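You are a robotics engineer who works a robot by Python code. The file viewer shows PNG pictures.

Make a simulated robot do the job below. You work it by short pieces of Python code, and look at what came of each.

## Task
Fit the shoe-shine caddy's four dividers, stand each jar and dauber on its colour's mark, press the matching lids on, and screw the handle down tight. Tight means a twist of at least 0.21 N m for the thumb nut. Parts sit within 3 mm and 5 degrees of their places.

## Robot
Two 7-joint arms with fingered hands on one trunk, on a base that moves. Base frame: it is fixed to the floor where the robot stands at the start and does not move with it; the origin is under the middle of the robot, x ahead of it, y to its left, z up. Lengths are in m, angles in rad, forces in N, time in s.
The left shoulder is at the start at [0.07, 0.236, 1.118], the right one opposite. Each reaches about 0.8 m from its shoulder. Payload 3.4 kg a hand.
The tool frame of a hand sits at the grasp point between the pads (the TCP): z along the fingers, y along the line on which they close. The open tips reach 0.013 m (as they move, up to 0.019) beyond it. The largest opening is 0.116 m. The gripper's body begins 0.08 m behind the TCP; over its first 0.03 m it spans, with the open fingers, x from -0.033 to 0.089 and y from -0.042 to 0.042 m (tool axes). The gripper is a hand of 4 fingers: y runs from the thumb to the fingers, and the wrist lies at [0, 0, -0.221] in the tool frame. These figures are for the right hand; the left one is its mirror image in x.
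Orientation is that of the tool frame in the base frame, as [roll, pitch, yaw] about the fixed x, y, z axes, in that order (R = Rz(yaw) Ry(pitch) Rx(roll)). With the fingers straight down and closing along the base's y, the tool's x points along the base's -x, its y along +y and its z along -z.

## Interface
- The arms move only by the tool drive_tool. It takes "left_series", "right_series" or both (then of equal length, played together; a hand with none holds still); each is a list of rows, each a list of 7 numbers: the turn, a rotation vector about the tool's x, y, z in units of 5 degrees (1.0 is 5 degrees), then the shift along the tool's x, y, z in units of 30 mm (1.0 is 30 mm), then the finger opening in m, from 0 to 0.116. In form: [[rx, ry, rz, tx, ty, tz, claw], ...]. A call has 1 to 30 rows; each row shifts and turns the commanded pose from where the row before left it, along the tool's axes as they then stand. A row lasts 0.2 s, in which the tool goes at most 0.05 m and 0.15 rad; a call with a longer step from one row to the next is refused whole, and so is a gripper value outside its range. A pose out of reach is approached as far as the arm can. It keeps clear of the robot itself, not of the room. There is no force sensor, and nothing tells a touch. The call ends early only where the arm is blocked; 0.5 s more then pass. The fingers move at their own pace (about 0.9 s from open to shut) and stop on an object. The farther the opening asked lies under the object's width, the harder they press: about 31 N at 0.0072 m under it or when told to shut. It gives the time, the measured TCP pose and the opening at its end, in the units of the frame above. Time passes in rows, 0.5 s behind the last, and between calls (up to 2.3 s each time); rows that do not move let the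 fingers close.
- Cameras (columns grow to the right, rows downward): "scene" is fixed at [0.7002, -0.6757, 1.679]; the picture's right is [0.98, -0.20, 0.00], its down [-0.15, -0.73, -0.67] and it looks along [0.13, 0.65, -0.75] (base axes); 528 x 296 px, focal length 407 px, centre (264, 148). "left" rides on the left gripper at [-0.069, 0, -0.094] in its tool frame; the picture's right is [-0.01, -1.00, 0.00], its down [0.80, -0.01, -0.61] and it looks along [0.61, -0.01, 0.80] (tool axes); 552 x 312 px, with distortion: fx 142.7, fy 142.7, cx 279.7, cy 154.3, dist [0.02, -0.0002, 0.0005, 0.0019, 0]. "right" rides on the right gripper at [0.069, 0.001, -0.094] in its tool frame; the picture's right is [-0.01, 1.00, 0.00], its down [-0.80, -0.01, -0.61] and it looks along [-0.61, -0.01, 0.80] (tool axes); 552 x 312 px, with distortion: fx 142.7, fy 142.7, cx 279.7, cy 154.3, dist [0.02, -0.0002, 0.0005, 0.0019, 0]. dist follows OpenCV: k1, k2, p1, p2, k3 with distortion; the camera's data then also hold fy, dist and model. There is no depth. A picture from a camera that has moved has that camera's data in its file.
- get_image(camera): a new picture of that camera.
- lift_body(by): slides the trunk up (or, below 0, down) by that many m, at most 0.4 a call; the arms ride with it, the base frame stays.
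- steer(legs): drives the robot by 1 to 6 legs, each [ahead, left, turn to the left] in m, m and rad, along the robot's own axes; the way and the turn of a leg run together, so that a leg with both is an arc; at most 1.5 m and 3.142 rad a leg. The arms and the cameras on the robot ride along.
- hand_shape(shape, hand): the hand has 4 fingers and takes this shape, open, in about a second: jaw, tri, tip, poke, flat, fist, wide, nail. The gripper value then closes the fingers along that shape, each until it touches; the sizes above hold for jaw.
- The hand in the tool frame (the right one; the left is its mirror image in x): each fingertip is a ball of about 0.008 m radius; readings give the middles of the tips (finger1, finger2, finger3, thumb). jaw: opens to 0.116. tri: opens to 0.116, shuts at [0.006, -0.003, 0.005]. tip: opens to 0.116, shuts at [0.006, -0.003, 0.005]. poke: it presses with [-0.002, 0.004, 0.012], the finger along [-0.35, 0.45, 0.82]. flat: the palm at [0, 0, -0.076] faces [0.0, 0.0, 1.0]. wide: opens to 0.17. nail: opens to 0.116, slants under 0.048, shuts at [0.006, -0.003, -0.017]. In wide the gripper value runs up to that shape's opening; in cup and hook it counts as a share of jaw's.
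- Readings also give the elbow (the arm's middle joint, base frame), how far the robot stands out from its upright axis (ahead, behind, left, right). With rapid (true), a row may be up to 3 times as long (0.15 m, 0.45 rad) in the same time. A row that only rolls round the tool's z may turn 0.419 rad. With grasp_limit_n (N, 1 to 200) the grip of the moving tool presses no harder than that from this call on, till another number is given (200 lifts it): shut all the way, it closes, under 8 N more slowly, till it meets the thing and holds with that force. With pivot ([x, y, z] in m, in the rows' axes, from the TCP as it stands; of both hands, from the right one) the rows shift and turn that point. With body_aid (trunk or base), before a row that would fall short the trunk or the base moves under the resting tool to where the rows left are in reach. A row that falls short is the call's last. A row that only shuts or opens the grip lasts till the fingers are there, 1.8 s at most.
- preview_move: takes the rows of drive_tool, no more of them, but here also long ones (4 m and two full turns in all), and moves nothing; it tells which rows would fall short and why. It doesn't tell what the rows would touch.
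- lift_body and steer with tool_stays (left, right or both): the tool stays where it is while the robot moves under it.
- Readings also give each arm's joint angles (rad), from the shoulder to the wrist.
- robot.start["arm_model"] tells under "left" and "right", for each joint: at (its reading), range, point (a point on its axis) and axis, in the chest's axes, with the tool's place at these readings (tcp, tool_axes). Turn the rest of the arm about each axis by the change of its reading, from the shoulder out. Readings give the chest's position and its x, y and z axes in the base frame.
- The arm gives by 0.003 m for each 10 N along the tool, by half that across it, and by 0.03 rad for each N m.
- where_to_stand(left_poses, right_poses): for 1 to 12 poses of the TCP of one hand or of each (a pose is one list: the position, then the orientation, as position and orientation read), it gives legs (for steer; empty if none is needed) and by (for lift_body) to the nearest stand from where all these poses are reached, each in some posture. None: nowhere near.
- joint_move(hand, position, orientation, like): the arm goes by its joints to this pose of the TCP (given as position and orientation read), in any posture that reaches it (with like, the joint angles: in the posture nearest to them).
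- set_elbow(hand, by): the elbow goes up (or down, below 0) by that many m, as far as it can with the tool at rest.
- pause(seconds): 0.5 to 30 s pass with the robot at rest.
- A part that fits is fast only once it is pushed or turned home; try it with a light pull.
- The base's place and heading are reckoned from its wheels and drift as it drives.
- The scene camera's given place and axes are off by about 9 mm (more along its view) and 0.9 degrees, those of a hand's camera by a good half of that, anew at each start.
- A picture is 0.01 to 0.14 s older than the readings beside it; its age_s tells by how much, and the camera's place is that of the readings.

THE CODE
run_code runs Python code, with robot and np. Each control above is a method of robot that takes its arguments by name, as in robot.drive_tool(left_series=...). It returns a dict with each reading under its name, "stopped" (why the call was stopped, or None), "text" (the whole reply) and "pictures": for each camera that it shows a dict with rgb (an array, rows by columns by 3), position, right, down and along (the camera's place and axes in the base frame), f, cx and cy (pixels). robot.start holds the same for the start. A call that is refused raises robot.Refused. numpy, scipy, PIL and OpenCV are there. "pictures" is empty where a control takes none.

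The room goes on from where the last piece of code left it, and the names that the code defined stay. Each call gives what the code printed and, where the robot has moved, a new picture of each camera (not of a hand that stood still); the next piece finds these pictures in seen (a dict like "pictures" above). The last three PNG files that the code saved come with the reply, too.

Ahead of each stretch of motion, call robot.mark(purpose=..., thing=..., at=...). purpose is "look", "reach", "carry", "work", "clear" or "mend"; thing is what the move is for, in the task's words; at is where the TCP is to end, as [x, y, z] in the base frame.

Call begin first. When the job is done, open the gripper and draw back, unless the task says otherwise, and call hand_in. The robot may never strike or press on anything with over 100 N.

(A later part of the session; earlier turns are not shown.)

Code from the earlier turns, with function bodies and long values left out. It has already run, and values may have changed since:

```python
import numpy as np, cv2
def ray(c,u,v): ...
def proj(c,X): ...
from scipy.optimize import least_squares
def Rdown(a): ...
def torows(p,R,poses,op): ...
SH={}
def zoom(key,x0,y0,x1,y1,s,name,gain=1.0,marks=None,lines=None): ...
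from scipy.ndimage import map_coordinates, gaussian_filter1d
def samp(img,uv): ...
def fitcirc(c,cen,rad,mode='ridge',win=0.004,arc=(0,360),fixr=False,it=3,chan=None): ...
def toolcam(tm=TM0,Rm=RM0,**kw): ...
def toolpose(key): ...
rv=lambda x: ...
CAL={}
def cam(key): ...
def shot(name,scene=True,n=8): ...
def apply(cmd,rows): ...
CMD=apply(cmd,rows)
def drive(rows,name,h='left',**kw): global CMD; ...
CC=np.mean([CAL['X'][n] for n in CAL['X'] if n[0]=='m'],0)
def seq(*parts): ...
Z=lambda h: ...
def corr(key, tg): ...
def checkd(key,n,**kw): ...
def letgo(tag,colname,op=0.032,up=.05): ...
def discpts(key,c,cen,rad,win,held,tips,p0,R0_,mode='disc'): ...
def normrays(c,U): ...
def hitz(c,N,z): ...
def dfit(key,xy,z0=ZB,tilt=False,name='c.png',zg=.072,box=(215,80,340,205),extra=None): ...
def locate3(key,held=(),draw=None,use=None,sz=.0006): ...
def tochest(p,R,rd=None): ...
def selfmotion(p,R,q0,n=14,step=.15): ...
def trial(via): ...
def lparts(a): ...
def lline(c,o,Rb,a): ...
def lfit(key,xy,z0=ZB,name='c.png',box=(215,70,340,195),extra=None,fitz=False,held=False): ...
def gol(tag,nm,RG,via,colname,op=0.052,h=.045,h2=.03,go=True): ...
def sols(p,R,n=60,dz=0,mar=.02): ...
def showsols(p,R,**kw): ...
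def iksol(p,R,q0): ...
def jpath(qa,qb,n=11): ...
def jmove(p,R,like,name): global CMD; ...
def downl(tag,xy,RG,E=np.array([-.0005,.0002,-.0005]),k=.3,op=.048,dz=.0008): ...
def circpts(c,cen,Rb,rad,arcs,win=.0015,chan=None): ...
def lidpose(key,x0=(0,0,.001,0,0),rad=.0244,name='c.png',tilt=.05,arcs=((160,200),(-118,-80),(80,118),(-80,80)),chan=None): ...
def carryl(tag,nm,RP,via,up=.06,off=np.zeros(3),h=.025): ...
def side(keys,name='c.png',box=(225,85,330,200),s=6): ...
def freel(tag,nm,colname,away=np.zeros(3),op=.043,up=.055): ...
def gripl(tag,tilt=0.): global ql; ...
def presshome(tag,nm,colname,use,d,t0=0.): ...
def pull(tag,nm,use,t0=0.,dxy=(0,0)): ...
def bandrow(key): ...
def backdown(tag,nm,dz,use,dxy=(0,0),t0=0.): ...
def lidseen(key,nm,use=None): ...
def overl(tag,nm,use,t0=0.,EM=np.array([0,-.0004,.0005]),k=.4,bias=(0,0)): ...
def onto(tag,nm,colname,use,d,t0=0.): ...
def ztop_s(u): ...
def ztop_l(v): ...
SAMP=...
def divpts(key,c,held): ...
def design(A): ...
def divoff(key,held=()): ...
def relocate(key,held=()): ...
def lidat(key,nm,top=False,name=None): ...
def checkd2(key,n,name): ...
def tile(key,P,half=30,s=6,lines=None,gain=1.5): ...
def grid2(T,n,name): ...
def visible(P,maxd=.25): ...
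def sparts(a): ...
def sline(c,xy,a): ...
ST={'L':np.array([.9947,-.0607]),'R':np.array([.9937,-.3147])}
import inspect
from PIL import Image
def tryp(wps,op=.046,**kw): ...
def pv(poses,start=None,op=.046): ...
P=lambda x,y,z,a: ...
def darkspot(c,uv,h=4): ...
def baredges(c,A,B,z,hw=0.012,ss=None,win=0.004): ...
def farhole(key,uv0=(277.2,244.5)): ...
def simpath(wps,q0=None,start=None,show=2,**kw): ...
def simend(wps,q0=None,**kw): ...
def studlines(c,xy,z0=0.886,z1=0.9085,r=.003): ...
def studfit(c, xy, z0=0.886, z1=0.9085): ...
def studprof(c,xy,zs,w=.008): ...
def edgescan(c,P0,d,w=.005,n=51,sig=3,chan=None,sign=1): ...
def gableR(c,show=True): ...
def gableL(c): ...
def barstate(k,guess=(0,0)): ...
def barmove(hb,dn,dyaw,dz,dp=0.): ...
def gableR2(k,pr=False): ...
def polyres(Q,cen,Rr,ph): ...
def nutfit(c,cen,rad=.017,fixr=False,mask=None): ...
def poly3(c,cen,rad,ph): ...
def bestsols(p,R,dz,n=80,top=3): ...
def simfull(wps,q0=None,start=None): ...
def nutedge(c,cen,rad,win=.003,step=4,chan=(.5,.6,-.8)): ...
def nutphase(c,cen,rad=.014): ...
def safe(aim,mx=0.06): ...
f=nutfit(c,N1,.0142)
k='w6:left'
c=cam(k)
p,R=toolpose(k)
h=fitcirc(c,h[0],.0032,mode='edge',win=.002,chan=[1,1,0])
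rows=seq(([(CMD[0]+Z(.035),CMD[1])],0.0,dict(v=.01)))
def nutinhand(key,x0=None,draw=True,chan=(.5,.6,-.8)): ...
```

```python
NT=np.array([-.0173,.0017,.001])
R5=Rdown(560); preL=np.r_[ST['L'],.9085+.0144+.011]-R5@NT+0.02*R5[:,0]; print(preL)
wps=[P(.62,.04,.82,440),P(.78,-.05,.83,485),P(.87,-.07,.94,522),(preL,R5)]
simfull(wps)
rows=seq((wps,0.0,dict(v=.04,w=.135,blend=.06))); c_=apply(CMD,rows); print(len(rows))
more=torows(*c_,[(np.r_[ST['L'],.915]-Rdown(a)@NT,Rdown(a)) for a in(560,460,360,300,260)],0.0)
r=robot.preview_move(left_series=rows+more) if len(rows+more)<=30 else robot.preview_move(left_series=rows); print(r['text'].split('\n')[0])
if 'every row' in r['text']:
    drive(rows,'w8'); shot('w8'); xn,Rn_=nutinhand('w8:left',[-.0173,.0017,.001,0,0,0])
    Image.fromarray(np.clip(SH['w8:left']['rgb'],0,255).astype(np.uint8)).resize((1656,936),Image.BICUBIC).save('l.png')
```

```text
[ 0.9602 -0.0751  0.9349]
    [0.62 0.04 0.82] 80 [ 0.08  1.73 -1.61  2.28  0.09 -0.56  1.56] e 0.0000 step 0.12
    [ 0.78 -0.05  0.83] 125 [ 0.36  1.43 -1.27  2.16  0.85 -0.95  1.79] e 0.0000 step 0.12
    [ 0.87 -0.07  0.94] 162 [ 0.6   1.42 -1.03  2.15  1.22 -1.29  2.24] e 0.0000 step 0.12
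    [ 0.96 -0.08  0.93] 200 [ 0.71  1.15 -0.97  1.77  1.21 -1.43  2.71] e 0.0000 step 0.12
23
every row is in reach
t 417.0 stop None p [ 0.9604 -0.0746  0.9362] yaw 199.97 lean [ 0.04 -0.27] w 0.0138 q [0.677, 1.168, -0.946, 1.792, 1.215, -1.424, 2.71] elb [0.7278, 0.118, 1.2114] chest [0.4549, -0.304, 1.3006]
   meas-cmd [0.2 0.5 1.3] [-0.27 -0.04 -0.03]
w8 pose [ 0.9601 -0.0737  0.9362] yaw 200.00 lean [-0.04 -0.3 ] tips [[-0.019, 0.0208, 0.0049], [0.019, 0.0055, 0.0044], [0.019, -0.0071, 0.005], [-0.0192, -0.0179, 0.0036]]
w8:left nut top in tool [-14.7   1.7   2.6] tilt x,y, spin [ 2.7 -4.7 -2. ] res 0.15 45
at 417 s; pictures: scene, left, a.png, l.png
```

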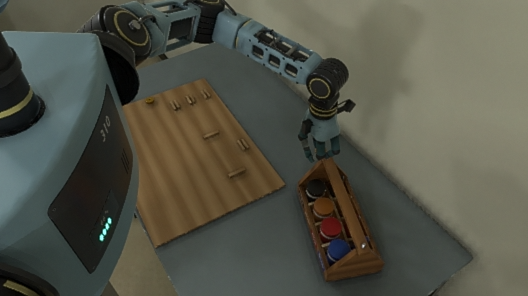

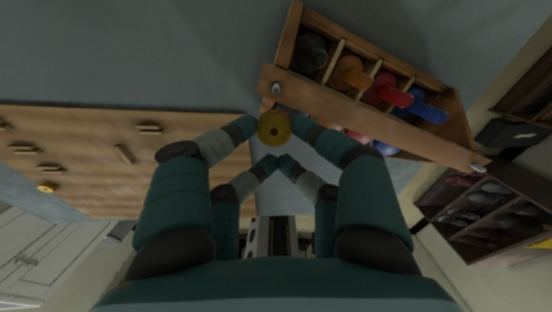

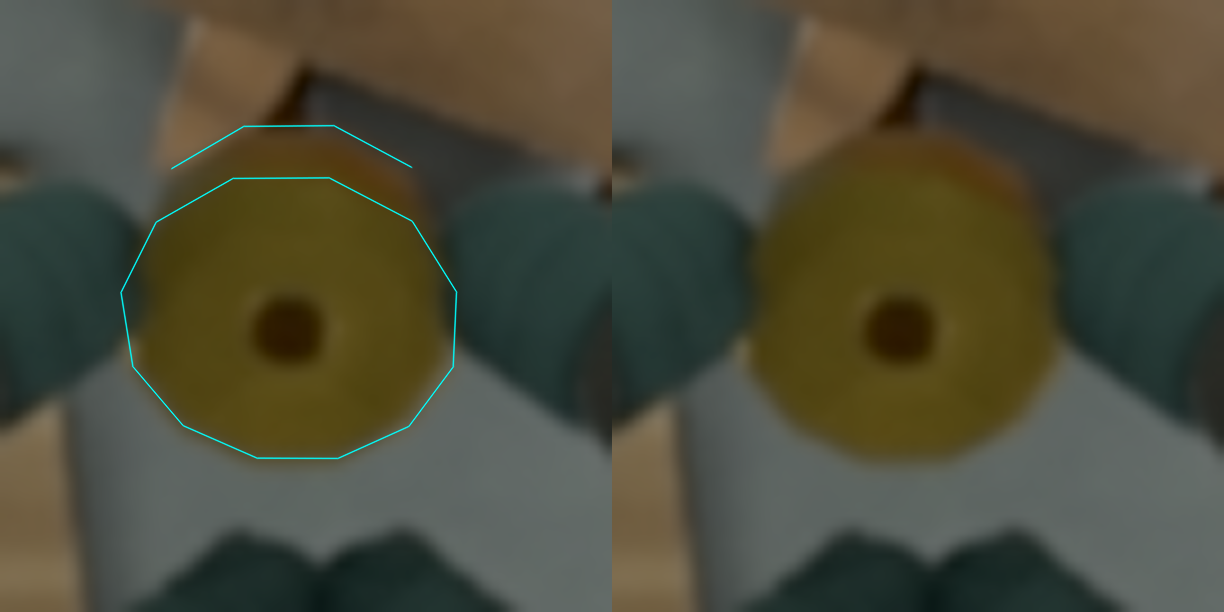

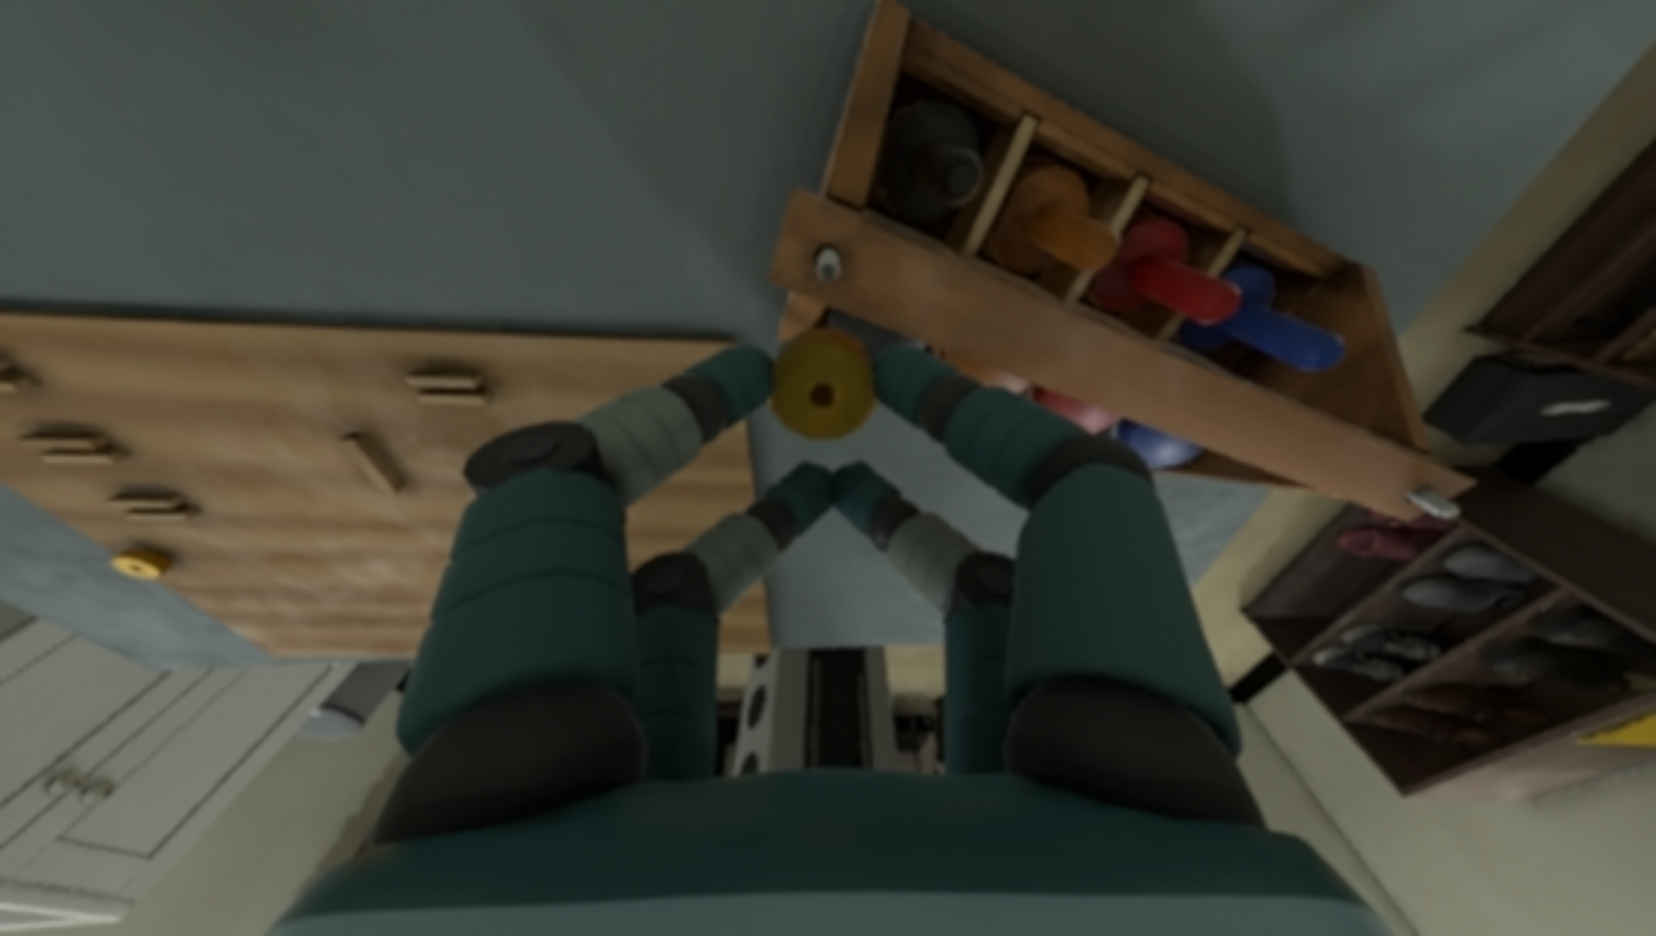

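```python
import matplotlib
def enh(key,x0=246,y0=100,x1=302,y1=156,s=9):
    a=np.asarray(SH[key]['rgb'],np.float32)[y0:y1,x0:x1]; a=cv2.resize(a,None,fx=s,fy=s,interpolation=cv2.INTER_CUBIC)
    b=np.clip(a*2.0,0,255).astype(np.uint8)
    g=np.clip(((a[...,1]-a[...,2])/np.maximum(a[...,0],5))*330,0,255).astype(np.uint8)
    return np.vstack([b,np.dstack([g]*3)])
Image.fromarray(np.hstack([enh(k_) for k_ in('w6:left','w7:left','w8:left')])).save('a.png')
for k_ in('w4:left','w6:left','w7:left','w8:left'):
    a=np.asarray(SH[k_]['rgb'],float); u=276 if k_=='w4:left' else 273; pr=a[104:150,u:u+2].mean(1); print(k_); print(np.round(pr.T).astype(int))
```

```text
Traceback (most recent call last):
  File "code218", line 1, in <module>
    import matplotlib
ModuleNotFoundError: No module named 'matplotlib'
at 417 s; pictures: none, as the robot has not moved
```

```python
def enh(key,x0=246,y0=100,x1=302,y1=156,s=9):
    a=np.asarray(SH[key]['rgb'],np.float32)[y0:y1,x0:x1]; a=cv2.resize(a,None,fx=s,fy=s,interpolation=cv2.INTER_CUBIC)
    b=np.clip(a*2.0,0,255).astype(np.uint8)
    g=np.clip(((a[...,1]-a[...,2])/np.maximum(a[...,0],5))*330,0,255).astype(np.uint8)
    return np.vstack([b,np.dstack([g]*3)])
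Image.fromarray(np.hstack([enh(k_) for k_ in('w6:left','w7:left','w8:left')])).save('a.png')
for k_ in('w6:left','w7:left','w8:left'):
    a=np.asarray(SH[k_]['rgb'],float); u=273; pr=a[104:150,u:u+2].mean(1); print(k_); 
    for ch in np.round(pr.T).astype(int): print(' '.join('%3d'%v for v in ch))
print(' '.join('%3d'%v for v in range(104,150)))
```

```text
w6:left
 55  55  57  59  60  61  64  75  87  75  67  66  66  67  67  68  69  70  71  71  71  66  51  46  47  47  46  44  50  79 101  90  82  81  79  80  83  84  85  85  80  62  47  43  42  42
 43  42  42  41  38  38  40  53  69  60  54  55  55  55  56  56  57  58  58  58  58  53  36  27  27  27  26  25  32  59  82  72  65  65  64  64  67  67  68  68  65  49  37  34  34  33
 25  25  22  17  10   6   4  12  24  15  10  11  11  12  12  12  12  13  13  14  16  16   4   0   0   0   0   0   0  15  32  20  13  14  13  13  15  15  16  20  24  21  18  19  21  20
w7:left
 93  95  92  77  67  66  68  76  83  70  62  62  63  63  63  62  64  65  66  66  70  73  56  40  38  38  37  36  50  77  89  80  75  75  74  76  78  78  78  78  78  79  78  76  76  77
 76  78  75  60  49  47  49  58  67  56  50  52  52  52  52  51  53  53  54  54  57  60  42  25  22  21  20  19  33  59  72  64  60  60  60  61  63  63  62  62  62  63  62  60  59  60
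 50  52  49  33  20  16  13  17  22  13   8  10  10  10  10   9  10  11  11  13  19  27  16   2   1   1   0   0   0  17  24  16  12  13  12  13  14  14  14  18  24  32  35  35  35  35
w8:left
 53  40  30  24  29  46  58  60  61  60  61  60  59  59  59  59  59  61  62  61  60  60  58  52  36  27  26  27  27  26  31  46  61  66  66  65  63  63  64  64  62  62  65  69  69  69
 37  25  16  11  15  30  39  40  41  42  46  48  49  49  49  49  49  50  51  50  50  49  48  41  26  15  14  13  13  12  18  34  49  54  53  52  51  51  52  51  51  54  63  72  76  76
 20  10   3   0   2  12  16  13  11  10  10  10  10  10  10  10  10  10  10  10  10  11  13  12   3   0   0   0   0   0   0   5  12  13  12  11  10  10  10  11  14  24  43  62  70  72
104 105 106 107 108 109 110 111 112 113 114 115 116 117 118 119 120 121 122 123 124 125 126 127 128 129 130 131 132 133 134 135 136 137 138 139 140 141 142 143 144 145 146 147 148 149
at 417 s; pictures: a.png
```

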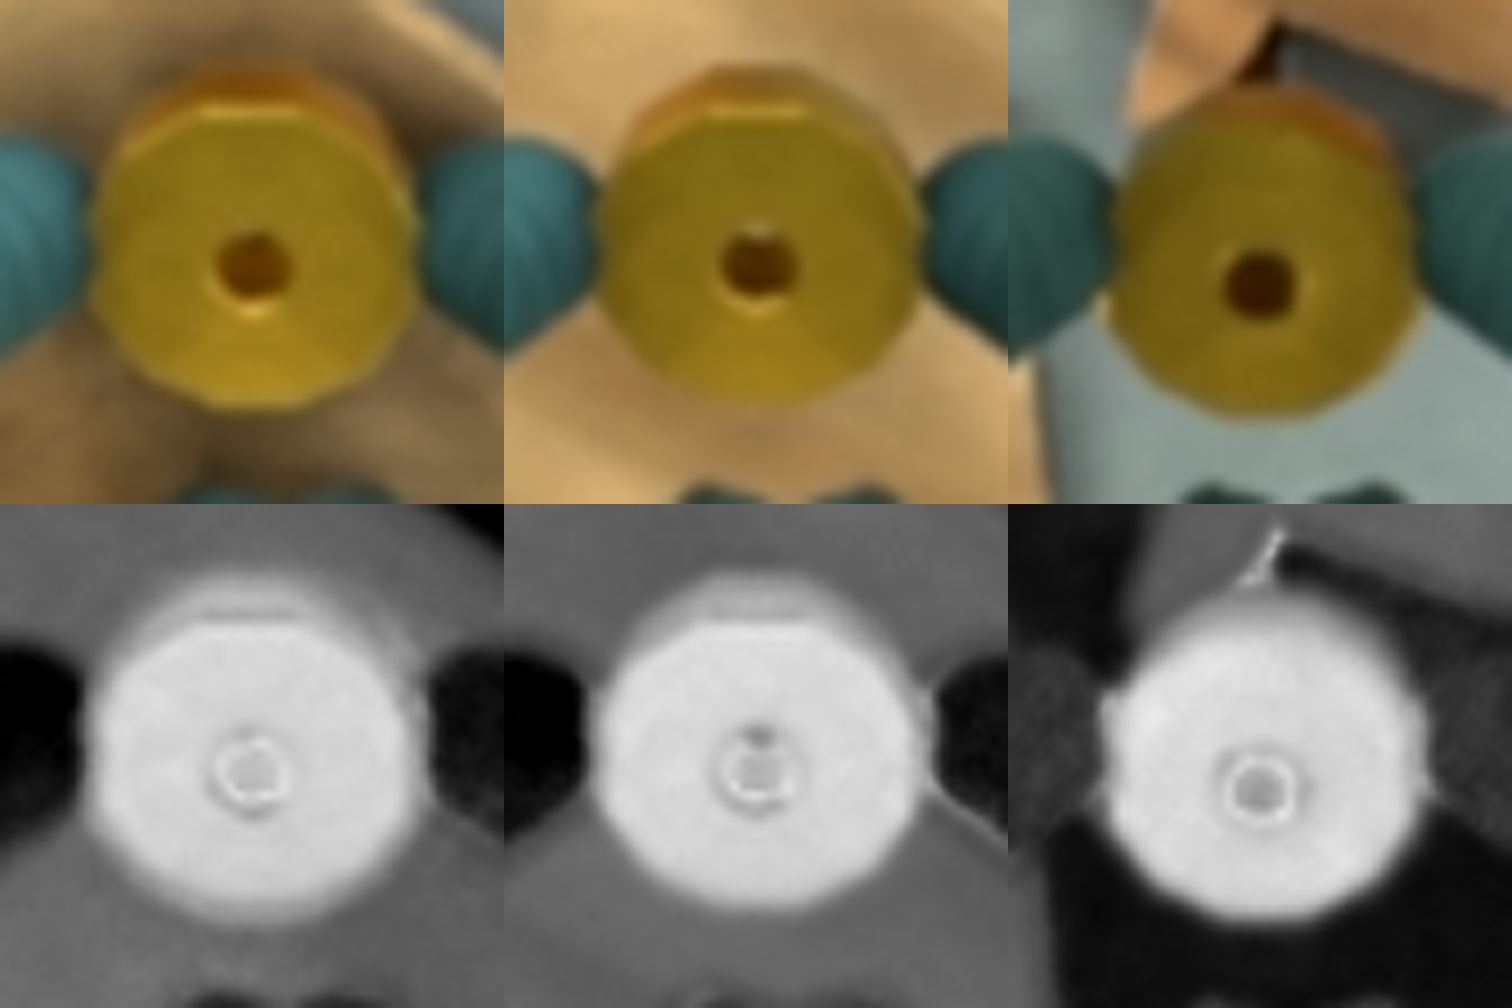

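```python
def nutlevel(key,x0,faces=(0,1,2,10,11),tilt=False):
    tc=toolcam(CAL['tm'],CAL['Rm'],rgb=SH[key]['rgb']); x=np.r_[x0,0.]; ap=.0142*np.cos(np.pi/12); tt=np.linspace(-.002,.002,41)
    for it in range(4):
        pts=[];fi=[];Rr=rv([0,0,x[3]])
        for i in faces:
            a=np.radians(30*i); n=np.array([np.cos(a),np.sin(a),0]); t=np.array([-n[1],n[0],0])
            for s in np.linspace(-.0026,.0026,7):
                uv=proj(tc,x[:3]+((ap+tt)[:,None]*n+s*t)@Rr.T); V=samp(tc['rgb'],uv).reshape(-1,3); f_=(V[:,2]/255)**2.2 if True else 0
                lo,hi=f_[:6].mean(),f_[-6:].mean()
                if hi>2*lo:
                    j=np.argmax(f_>(lo+hi)/2); w=((lo+hi)/2-f_[j-1])/(f_[j]-f_[j-1]); pts.append(uv[j-1]+w*(uv[j]-uv[j-1])); fi.append(i)
        Uh=circpts(tc,x[:3],Rr,.003,[(0,360)],win=.0015,chan=[1,1,0])[::4]
        D=np.array([ray(tc,*u)[1] for u in pts]); Dh=np.array([ray(tc,*u)[1] for u in Uh]); a=np.radians(30*np.array(fi)); o=tc['position']
        def res(x):
            loc=lambda D:((o+D*((x[2]-o[2])/D[:,2])[:,None])-x[:3])@rv([0,0,x[3]])
            L=loc(D); H=np.linalg.norm(loc(Dh)[:,:2],axis=1); return np.r_[L[:,0]*np.cos(a)+L[:,1]*np.sin(a)-ap,H-H.mean()]
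        s=least_squares(res,x,loss='cauchy',f_scale=.00015,x_scale=[.001]*3+[.05]); x=s.x
    print(key,'nut',np.round(x[:3]*1000,1),'spin',round(np.degrees(x[3]),1),'res',round(np.median(np.abs(s.fun))*1000,2),len(pts)); return x
xa=nutlevel('w7:left',[-.0173,.0017,.001]); xb=nutlevel('w8:left',[-.0155,.0017,.001])
for k_ in('w4:left','w6:left','w7:left','w8:left'):
    tc=toolcam(CAL['tm'],CAL['Rm'],rgb=SH[k_]['rgb']); print(k_,np.round(fitcirc(tc,[-.017,.0017 if k_!='w4:left' else 0,.001],.003,mode='edge',win=.002,chan=[1,1,0])[0]*1000,2))
k='w8:left'; c=cam(k); p,R=toolpose(k); sf=studfit(c,ST['L'],z0=.8975); print(sf,(sf[0]-ST['L'])*1000)
grid2([tile(k,[*ST['L'],.903],12,25,studlines(c,sf[0],z0=.8975),1.6),tile(k,[*ST['L'],.903],12,25,None,1.6)],2,'a.png')
print(relocate(k)); del CAL['tp'][k],CAL['cams'][k]
```

```text
w7:left nut [-17.5   1.6   0.7] spin -0.4 res 0.07 35
w8:left nut [-15.1   1.8   1.8] spin -1.4 res 0.05 35
w4:left [-18.18  -0.25   1.  ]
w6:left [-17.29   1.74   1.  ]
w7:left [-17.32   1.62   1.  ]
w8:left [-15.56   1.8    1.  ]
(array([ 0.9952, -0.0605]), np.float64(0.002967614139155888), np.float64(9.651159991215085e-05), 57, 47) [0.5003 0.1641]
Traceback (most recent call last):
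  File "code220", line 24, in <module>
    print(relocate(k)); del CAL['tp'][k],CAL['cams'][k]
          ~~~~~~~~^^^
  File "code167", line 4, in relocate
    CAL['tp'][key]=(p+sh,R); CAL['cams'][key]=mkcam(SH[key],p+sh+R@CAL['tm'],R@CAL['Rm']); dd,nn=divoff(key,held); sh=sh-np.nan_to_num(dd[0])*cu-np.nan_to_num(dd[1])*cv_
                                                                                                 ~~~~~~^^^^^^^^^^
  File "code165", line 37, in divoff
    A=np.array(divpts(key,cam(key),held)); res=A[:,2]-design(A)@DM; s=np.array([SAMP[int(i)][0]=='s' for i in A[:,0]]); near=np.abs(A[:,3])<.6
                                               ~^^^^^
IndexError: too many indices for array: array is 1-dimensional, but 2 were indexed
at 417 s; pictures: a.png
```

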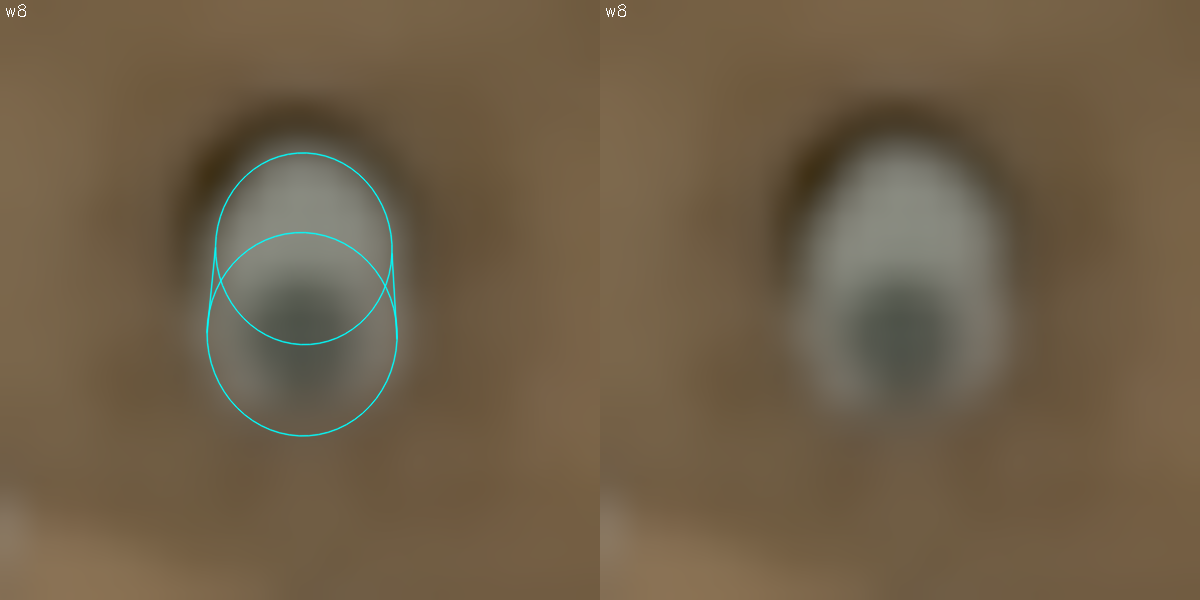

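```python
CAL['tp'].pop('w8:left',None); CAL['cams'].pop('w8:left',None)
ZBAR=0.8975
def barfeat(key,side,sh=np.zeros(2),pr=False):
    # edges of the bar's top near one stud, relative to the stud's nominal place
    c=cam(key); S0=np.r_[ST[side]+sh,ZBAR]; sg=1 if side=='L' else -1; out={}
    for nm,P0,d in [('e%d'%i,S0+[dx,sg*.0135,0],[0,sg,0]) for i,dx in enumerate((-.009,-.006,-.003,0,.003,.006,.009))]+[('%s%d'%('pm'[j],i),S0+[s*.012,sg*dy,0],[s,0,0]) for j,s in enumerate((1,-1)) for i,dy in enumerate((.011,.008,-.012,-.02,-.028,-.036,-.044,-.052))]:
        t,s_=edgescan(c,P0,d,w=.004,n=41,sig=3,chan=[-1,0,.6]); out[nm]=(t,s_,np.array(P0)+t*np.array(d))
    if pr: print({k_:(round(v[0]*1000,1),round(v[1],1)) for k_,v in out.items()})
    return out
B0=barfeat('w8:left','L',sf[0]-ST['L'],True)
NT=np.array([-.0151,.0018,.0018]); R5=Rdown(560)
tg=(np.r_[sf[0],.9085+.0144+.003]-R5@NT,R5); aim=safe(corr('w8:left',tg)); print(aim[0]-CMD[0])
rows=seq(([(aim[0]+Z(.004)+.003*R5[:,0],aim[1]),aim],0.0,dict(v=.009,blend=.005))); print(len(rows))
drive(rows,'w9'); shot('w9'); xb=nutlevel('w9:left',NT); k='w9:left'; c=cam(k); p,R=toolpose(k)
B1=barfeat(k,'L',pr=True); print({k_:round((B1[k_][0]-B0[k_][0])*1000,1) for k_ in B0})
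print('nut bottom',p+R@(xb[:3]+[0,0,.0144]))
zoom(k,217,70,337,160,10,'l.png',1.5,marks=[proj(c,v[2])[0] for v in B1.values()])
```

```text
{'e0': (np.float64(1.3), np.float64(2.0)), 'e1': (np.float64(1.3), np.float64(2.4)), 'e2': (np.float64(1.2), np.float64(2.7)), 'e3': (np.float64(1.2), np.float64(2.7)), 'e4': (np.float64(1.2), np.float64(2.5)), 'e5': (np.float64(1.3), np.float64(2.3)), 'e6': (np.float64(1.1), np.float64(2.5)), 'p0': (np.float64(1.7), np.float64(2.6)), 'p1': (np.float64(1.7), np.float64(1.9)), 'p2': (np.float64(0.4), np.float64(2.0)), 'p3': (np.float64(3.3), np.float64(2.1)), 'p4': (np.float64(3.1), np.float64(1.8)), 'p5': (np.float64(1.3), np.float64(0.8)), 'p6': (np.float64(3.0), np.float64(2.2)), 'p7': (np.float64(2.9), np.float64(1.7)), 'm0': (np.float64(-0.5), np.float64(2.1)), 'm1': (np.float64(-1.7), np.float64(0.7)), 'm2': (np.float64(-0.1), np.float64(2.3)), 'm3': (np.float64(-0.0), np.float64(2.5)), 'm4': (np.float64(-0.2), np.float64(2.2)), 'm5': (np.float64(2.2), np.float64(1.9)), 'm6': (np.float64(3.1), np.float64(1.9)), 'm7': (np.float64(3.4), np.float64(1.7))}
[ 0.0216  0.0063 -0.0085]
5
t 418.3 stop None p [ 0.981  -0.07    0.9278] yaw 200.03 lean [0.06 0.18] w 0.0138 q [0.705, 1.105, -0.949, 1.679, 1.196, -1.433, 2.649] elb [0.7354, 0.1077, 1.2017] chest [0.4549, -0.304, 1.3006]
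   meas-cmd [-0.8 -1.3  1.4] [-0.12 -0.02  0.03]
w9 pose [ 0.9813 -0.0693  0.9274] yaw 200.01 lean [0.01 0.19] tips [[-0.019, 0.0208, 0.0049], [0.019, 0.0055, 0.0044], [0.019, -0.0071, 0.005], [-0.0192, -0.0179, 0.0036]]
w9:left nut [-15.1   1.8   1.8] spin -1.5 res 0.06 35
{'e0': (np.float64(-2.2), np.float64(2.2)), 'e1': (np.float64(-1.1), np.float64(0.7)), 'e2': (np.float64(0.9), np.float64(1.0)), 'e3': (np.float64(0.6), np.float64(1.2)), 'e4': (np.float64(1.0), np.float64(1.5)), 'e5': (np.float64(0.3), np.float64(1.2)), 'e6': (np.float64(0.2), np.float64(1.4)), 'p0': (np.float64(3.3), np.float64(1.1)), 'p1': (np.float64(2.6), np.float64(0.2)), 'p2': (np.float64(3.3), np.float64(1.1)), 'p3': (np.float64(3.2), np.float64(1.1)), 'p4': (np.float64(3.5), np.float64(0.7)), 'p5': (np.float64(3.4), np.float64(1.0)), 'p6': (np.float64(3.3), np.float64(0.8)), 'p7': (np.float64(3.1), np.float64(0.6)), 'm0': (np.float64(2.0), np.float64(0.8)), 'm1': (np.float64(2.4), np.float64(0.4)), 'm2': (np.float64(2.1), np.float64(0.1)), 'm3': (np.float64(4.0), np.float64(-0.0)), 'm4': (np.float64(-4.0), np.float64(-0.0)), 'm5': (np.float64(-3.6), np.float64(0.1)), 'm6': (np.float64(-3.7), np.float64(0.0)), 'm7': (np.float64(-3.8), np.float64(0.0))}
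{'e0': np.float64(-3.5), 'e1': np.float64(-2.3), 'e2': np.float64(-0.3), 'e3': np.float64(-0.6), 'e4': np.float64(-0.2), 'e5': np.float64(-1.0), 'e6': np.float64(-0.9), 'p0': np.float64(1.5), 'p1': np.float64(0.9), 'p2': np.float64(3.0), 'p3': np.float64(-0.0), 'p4': np.float64(0.4), 'p5': np.float64(2.1), 'p6': np.float64(0.4), 'p7': np.float64(0.2), 'm0': np.float64(2.5), 'm1': np.float64(4.1), 'm2': np.float64(2.2), 'm3': np.float64(4.0), 'm4': np.float64(-3.8), 'm5': np.float64(-5.8), 'm6': np.float64(-6.8), 'm7': np.float64(-7.2)}
nut bottom [ 0.9948 -0.0625  0.9112]
at 418 s; pictures: scene, left, l.png
```

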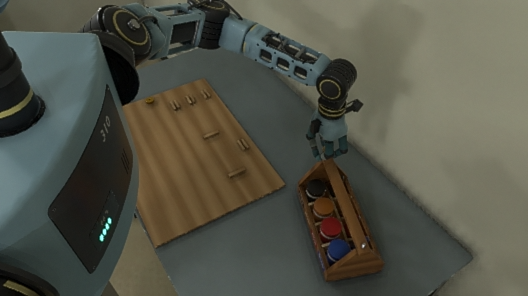

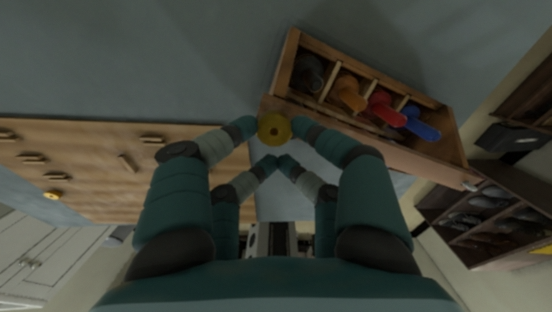

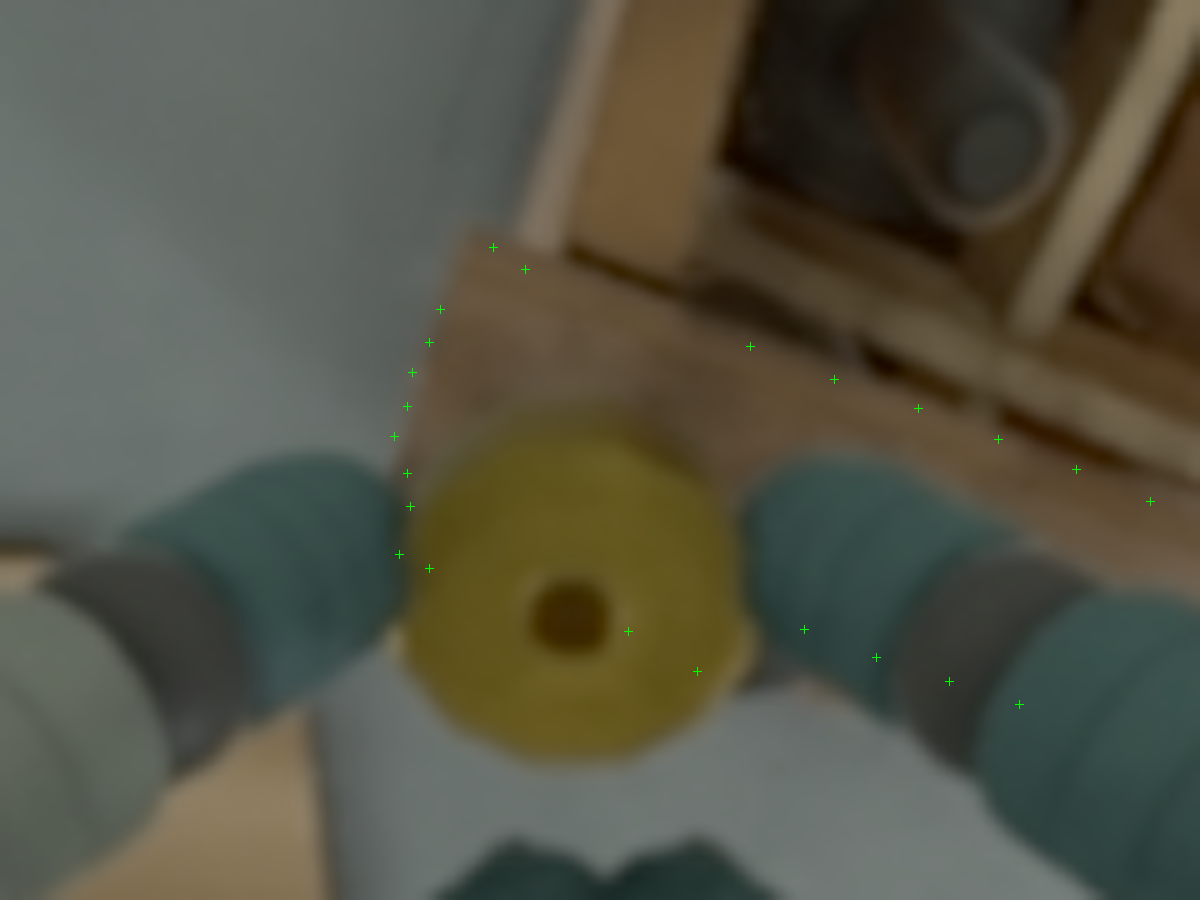

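```python
print(SAMP[:3],len(SAMP))
def ortho(key,z,x0,x1,y0,y1,res=.0005,sh=(0,0)):
    c=cam(key); xs=np.arange(x0,x1,res); ys=np.arange(y1,y0,-res); X_,Y_=np.meshgrid(xs,ys)
    uv=proj(c,np.c_[X_.ravel()+sh[0],Y_.ravel()+sh[1],np.full(X_.size,z)]).astype(np.float32).reshape(*X_.shape,2)-.5
    return cv2.remap(np.asarray(c['rgb'],np.float32),uv[...,0],uv[...,1],cv2.INTER_CUBIC)
im=[np.clip(ortho(k_,z_,.96,1.08,-.24,-.03,.0004)*2,0,255).astype(np.uint8) for z_ in(.82,.886) for k_ in('w8:left','w9:left')]
Image.fromarray(np.hstack(im)).save('a.png')
```

```text
[('s', -0.048, -0.0597, 0.8042921228236974), ('s', -0.042, -0.0597, 0.8056184514701684), ('s', -0.036, -0.0597, 0.8068012635270636)] 61
at 418 s; pictures: a.png
```

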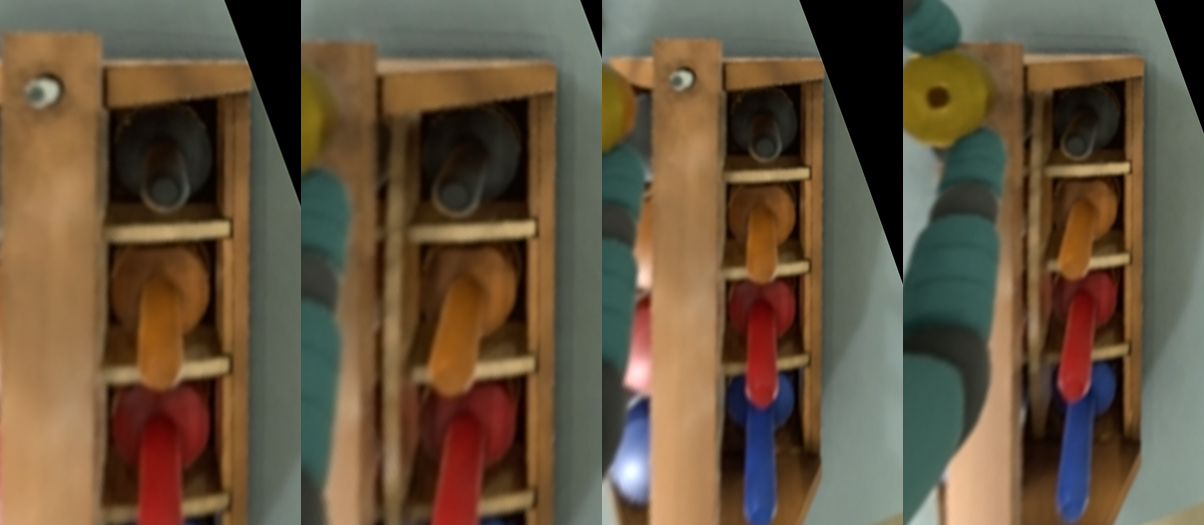

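```python
src=inspect.getsource(divpts).replace('np.linalg.norm(d)>.2','np.linalg.norm(d)>.3').replace("if (solid(","if ((np.abs(q@cu)<.0135)&(S[:,2]>.882)&(S[:,2]<.9)).any() or (solid("); exec(src)
def rel(key):
    for d_ in(CAL['tp'],CAL['cams']): d_.pop(key,None)
    p0,_=toolpose(key)
    try: p1,_=relocate(key)
    except Exception as e: p1=p0*np.nan; print('relocate failed',e)
    for d_ in(CAL['tp'],CAL['cams']): d_.pop(key,None)
    return (p0-p1)[:2]      # where the caddy shows in this picture's frame, minus nominal
for k_ in('w8:left','w9:left'): print(np.round(rel(k_)*1000,2))
def feats(key,side='L',zb=.885):
    c=cam(key); S0=ST[side]; sg=1 if side=='L' else -1
    bx=[edgescan(c,[S0[0]+.012,S0[1]+sg*dy,zb],[1,0,0],w=.004,n=41,sig=3,chan=[-1,-1,0])[0] for dy in(-.012,-.016,-.02,-.03,-.04,-.05,-.06)]
    ey=[edgescan(c,[S0[0]+dx,S0[1]+sg*.0145,ZBAR],[0,sg,0],w=.004,n=41,sig=3,chan=[-1,0,1.])[0] for dx in(0,.003,.006,.009,.011)]
    wx=[edgescan(c,[CC[0]+.0635,S0[1]+sg*dy,.81],[1,0,0],w=.005,n=41,sig=3,chan=[-1,0,1.])[0] for dy in(0,-.02,-.04,-.06,-.08)]
    gy=[edgescan(c,[S0[0]+dx,S0[1]-sg*.007,.886-(dx-.013)*1.5],[0,-sg,0],w=.004,n=41,sig=3,chan=[-1,-1,0])[0] for dx in(.02,.025,.03,.035,.04,.045)]
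    print(key,'bar side',np.round(np.array(bx)*1000,1),'bar end',np.round(np.array(ey)*1000,1),'wall',np.round(np.array(wx)*1000,1),'gable',np.round(np.array(gy)*1000,1))
for k_ in('w8:left','w9:left'): feats(k_)
```

```text
w8:left by dividers [-0.  -0.4] [0, 4]
[0.   0.39]
w9:left by dividers [-1.7 -0. ] [8, 4]
[1.68 0.02]
w8:left bar side [2.8 2.7 2.8 2.7 0.5 2.3 2.4] bar end [0.3 0.3 0.3 0.3 0.2] wall [3.9 3.6 3.5 3.3 3.2] gable [-1.  -0.9 -0.8 -0.8 -0.5 -0.3]
w9:left bar side [0.9 1.  1.  1.  0.9 0.6 1.2] bar end [-0.6 -0.4 -0.7 -0.8 -0.7] wall [4.3 4.1 4.  4.  3.9] gable [ 0.9 -0.1  0.1  0.5  0.   0.1]
at 418 s; pictures: none, as the robot has not moved
```

```python
def feats2(key,side='L',zb=.885):
    c=cam(key); S0=ST[side]; sg=1 if side=='L' else -1
    bx=[edgescan(c,[S0[0]+.0128,S0[1]+sg*dy,zb],[1,0,0],w=.003,n=31,sig=3,chan=[-1,-1,0])[0]+.0008 for dy in(-.012,-.016,-.02,-.03,-.04,-.05,-.06)]
    ey=[edgescan(c,[S0[0]+dx,S0[1]+sg*.0145,ZBAR],[0,sg,0],w=.004,n=41,sig=3,chan=[-1,0,1.])[0]*sg for dx in(.003,.006,.009,.011)]
    wx=[edgescan(c,[CC[0]+.0675,S0[1]+sg*dy,.81],[1,0,0],w=.004,n=41,sig=3,chan=[-1,0,1.])[0] for dy in(0,-.02,-.04,-.06,-.08)]
    gy=[edgescan(c,[S0[0]+dx,S0[1]-sg*.007,.886-(dx-.013)*1.5],[0,-sg,0],w=.004,n=41,sig=3,chan=[-1,-1,0])[0]*-sg for dx in(.025,.03,.035,.04,.045)]
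    d=rel(key); o=np.array([[np.median(bx),np.median(wx),d[0]],[np.median(ey),np.median(gy),d[1]]]); print(key,np.round(o*1000,2).tolist()); return o
F9=feats2('w9:left'); S9=np.array([0.99585,-0.0612])
def nutoff(key,Fref,Sref,side='L'):
    global NT
    F=feats2(key,side); S=Sref+np.nanmedian(F-Fref,axis=1); p,R=toolpose(key); x=nutlevel(key,NT); NT=x[:3]; nb=p+R@(x[:3]+[0,0,.0144])
    print('stud',np.round(S,4),'nut bottom',np.round(nb,4),'to go',np.round((S-nb[:2])*1000,2)); return S-nb[:2],nb[2]
d,zb_=nutoff('w9:left',F9,S9)
rows=seq(([(CMD[0]+np.r_[d,-.0012],CMD[1])],0.0,dict(v=.003))); drive(rows,'w10'); shot('w10',scene=False); d,zb_=nutoff('w10:left',F9,S9)
```

```text
w9:left by dividers [-1.7 -0. ] [8, 4]
w9:left [[1.02, 0.48, 1.68], [-0.72, -0.07, 0.02]]
w9:left by dividers [-1.7 -0. ] [8, 4]
w9:left [[1.02, 0.48, 1.68], [-0.72, -0.07, 0.02]]
w9:left nut [-15.1   1.8   1.8] spin -1.5 res 0.06 35
stud [ 0.9958 -0.0612] nut bottom [ 0.9948 -0.0625  0.9112] to go [1.04 1.26]
t 418.8 stop None p [ 0.9827 -0.0686  0.9262] yaw 200.03 lean [0.06 0.18] w 0.0138 q [0.705, 1.103, -0.949, 1.67, 1.194, -1.431, 2.642] elb [0.7384, 0.1073, 1.2019] chest [0.4549, -0.304, 1.3006]
   meas-cmd [-0.1 -1.2  1. ] [-0.12 -0.02  0.03]
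w10 pose [ 0.9826 -0.0681  0.9269] yaw 199.98 lean [0.01 0.17] tips [[-0.019, 0.0208, 0.0049], [0.019, 0.0055, 0.0044], [0.019, -0.0071, 0.005], [-0.0192, -0.0179, 0.0036]]
w10:left by dividers [-1.2 -0.3] [13, 4]
w10:left [[0.56, 0.23, 1.22], [-0.04, 0.57, 0.28]]
w10:left nut [-15.    1.8   1.9] spin -1.6 res 0.05 35
stud [ 0.9954 -0.0606] nut bottom [ 0.996  -0.0613  0.9107] to go [-0.65  0.71]
at 419 s; pictures: scene
```

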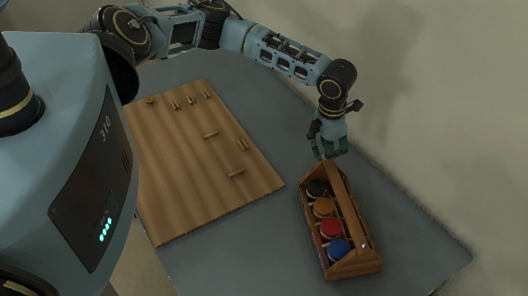

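```python
a1=(CMD[0]+np.r_[d*.8,-.0008],CMD[1]); a2=(a1[0]+Z(-.0042),CMD[1])
rows=torows(*CMD,[a1,(a1[0]+Z(-.0012),a1[1]),(a1[0]+Z(-.0027),a1[1]),a2],0.0); drive(rows,'w11'); shot('w11'); d,zb_=nutoff('w11:left',F9,S9)
Image.fromarray(np.hstack([enh(k_) for k_ in('w10:left','w11:left')])).save('a.png')
```

```text
t 419.7 stop None p [ 0.9813 -0.0671  0.9222] yaw 200.03 lean [0.06 0.18] w 0.0138 q [0.696, 1.101, -0.951, 1.663, 1.19, -1.419, 2.637] elb [0.7371, 0.1068, 1.2009] chest [0.4549, -0.3042, 1.3006]
   meas-cmd [-1.  -0.2  2. ] [-0.12 -0.02  0.03]
w11 pose [ 0.9819 -0.0667  0.9218] yaw 200.03 lean [-0.01  0.16] tips [[-0.019, 0.0208, 0.0049], [0.019, 0.0055, 0.0044], [0.019, -0.0071, 0.005], [-0.0192, -0.0179, 0.0036]]
w11:left by dividers [-1.  -0.2] [13, 4]
w11:left [[0.66, -0.05, 1.03], [-0.04, 0.3, 0.22]]
w11:left nut [-15.5   1.6   0.7] spin -0.5 res 0.07 33
stud [ 0.9953 -0.0608] nut bottom [ 0.9959 -0.0598  0.9068] to go [-0.59 -1.01]
at 420 s; pictures: scene, left, a.png
```

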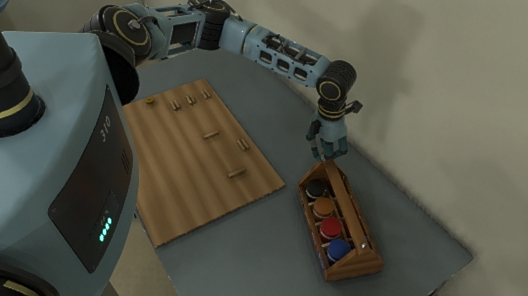

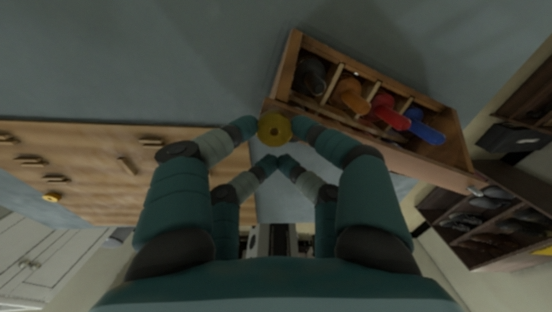

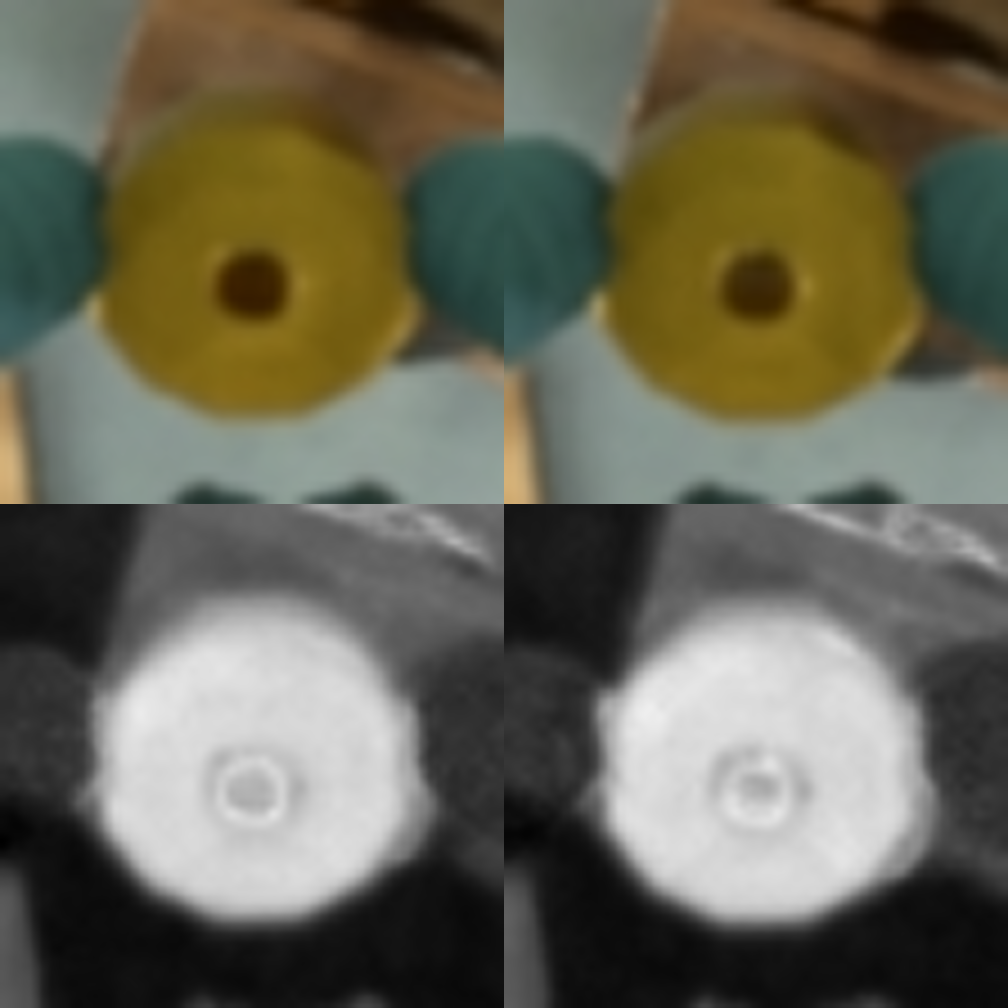

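```python
a1=(CMD[0]+np.r_[d*.6,-.001],CMD[1])
rows=torows(*CMD,[a1,(a1[0]+Z(-.001),a1[1]),(a1[0]+Z(-.002),a1[1])],0.0); drive(rows,'w12'); shot('w12'); d,zb_=nutoff('w12:left',F9,S9)
Image.fromarray(np.hstack([enh(k_) for k_ in('w10:left','w11:left','w12:left')])).save('a.png')
def holepx(key):
    tc=toolcam(CAL['tm'],CAL['Rm'],rgb=SH[key]['rgb']); return np.round(fitcirc(tc,[NT[0],NT[1],.0018],.003,mode='edge',win=.002,chan=[1,1,0])[0]*1000,2)
for k_ in('w10:left','w11:left','w12:left'): print(holepx(k_))
```

```text
t 420.6 stop None p [ 0.9822 -0.0683  0.9193] yaw 200.03 lean [0.06 0.18] w 0.0138 q [0.693, 1.098, -0.953, 1.658, 1.187, -1.414, 2.637] elb [0.7369, 0.1071, 1.1997] chest [0.4548, -0.3041, 1.3006]
   meas-cmd [ 0.2 -0.8  2.1] [-0.12 -0.02  0.03]
w12 pose [ 0.9825 -0.0678  0.9192] yaw 200.03 lean [0.05 0.2 ] tips [[-0.019, 0.0208, 0.0049], [0.019, 0.0055, 0.0044], [0.019, -0.0071, 0.005], [-0.0192, -0.0179, 0.0036]]
w12:left by dividers [-2.   0.6] [13, 4]
w12:left [[1.38, 0.67, 2.01], [-0.73, -0.68, -0.65]]
w12:left nut [-15.5   1.5   0.5] spin -1.1 res 0.08 34
stud [ 0.9962 -0.0618] nut bottom [ 0.9965 -0.0611  0.9043] to go [-0.31 -0.73]
[-15.07   1.8    1.8 ]
[-14.92   1.74   1.8 ]
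[-14.79   1.67   1.8 ]
at 421 s; pictures: scene, a.png
```

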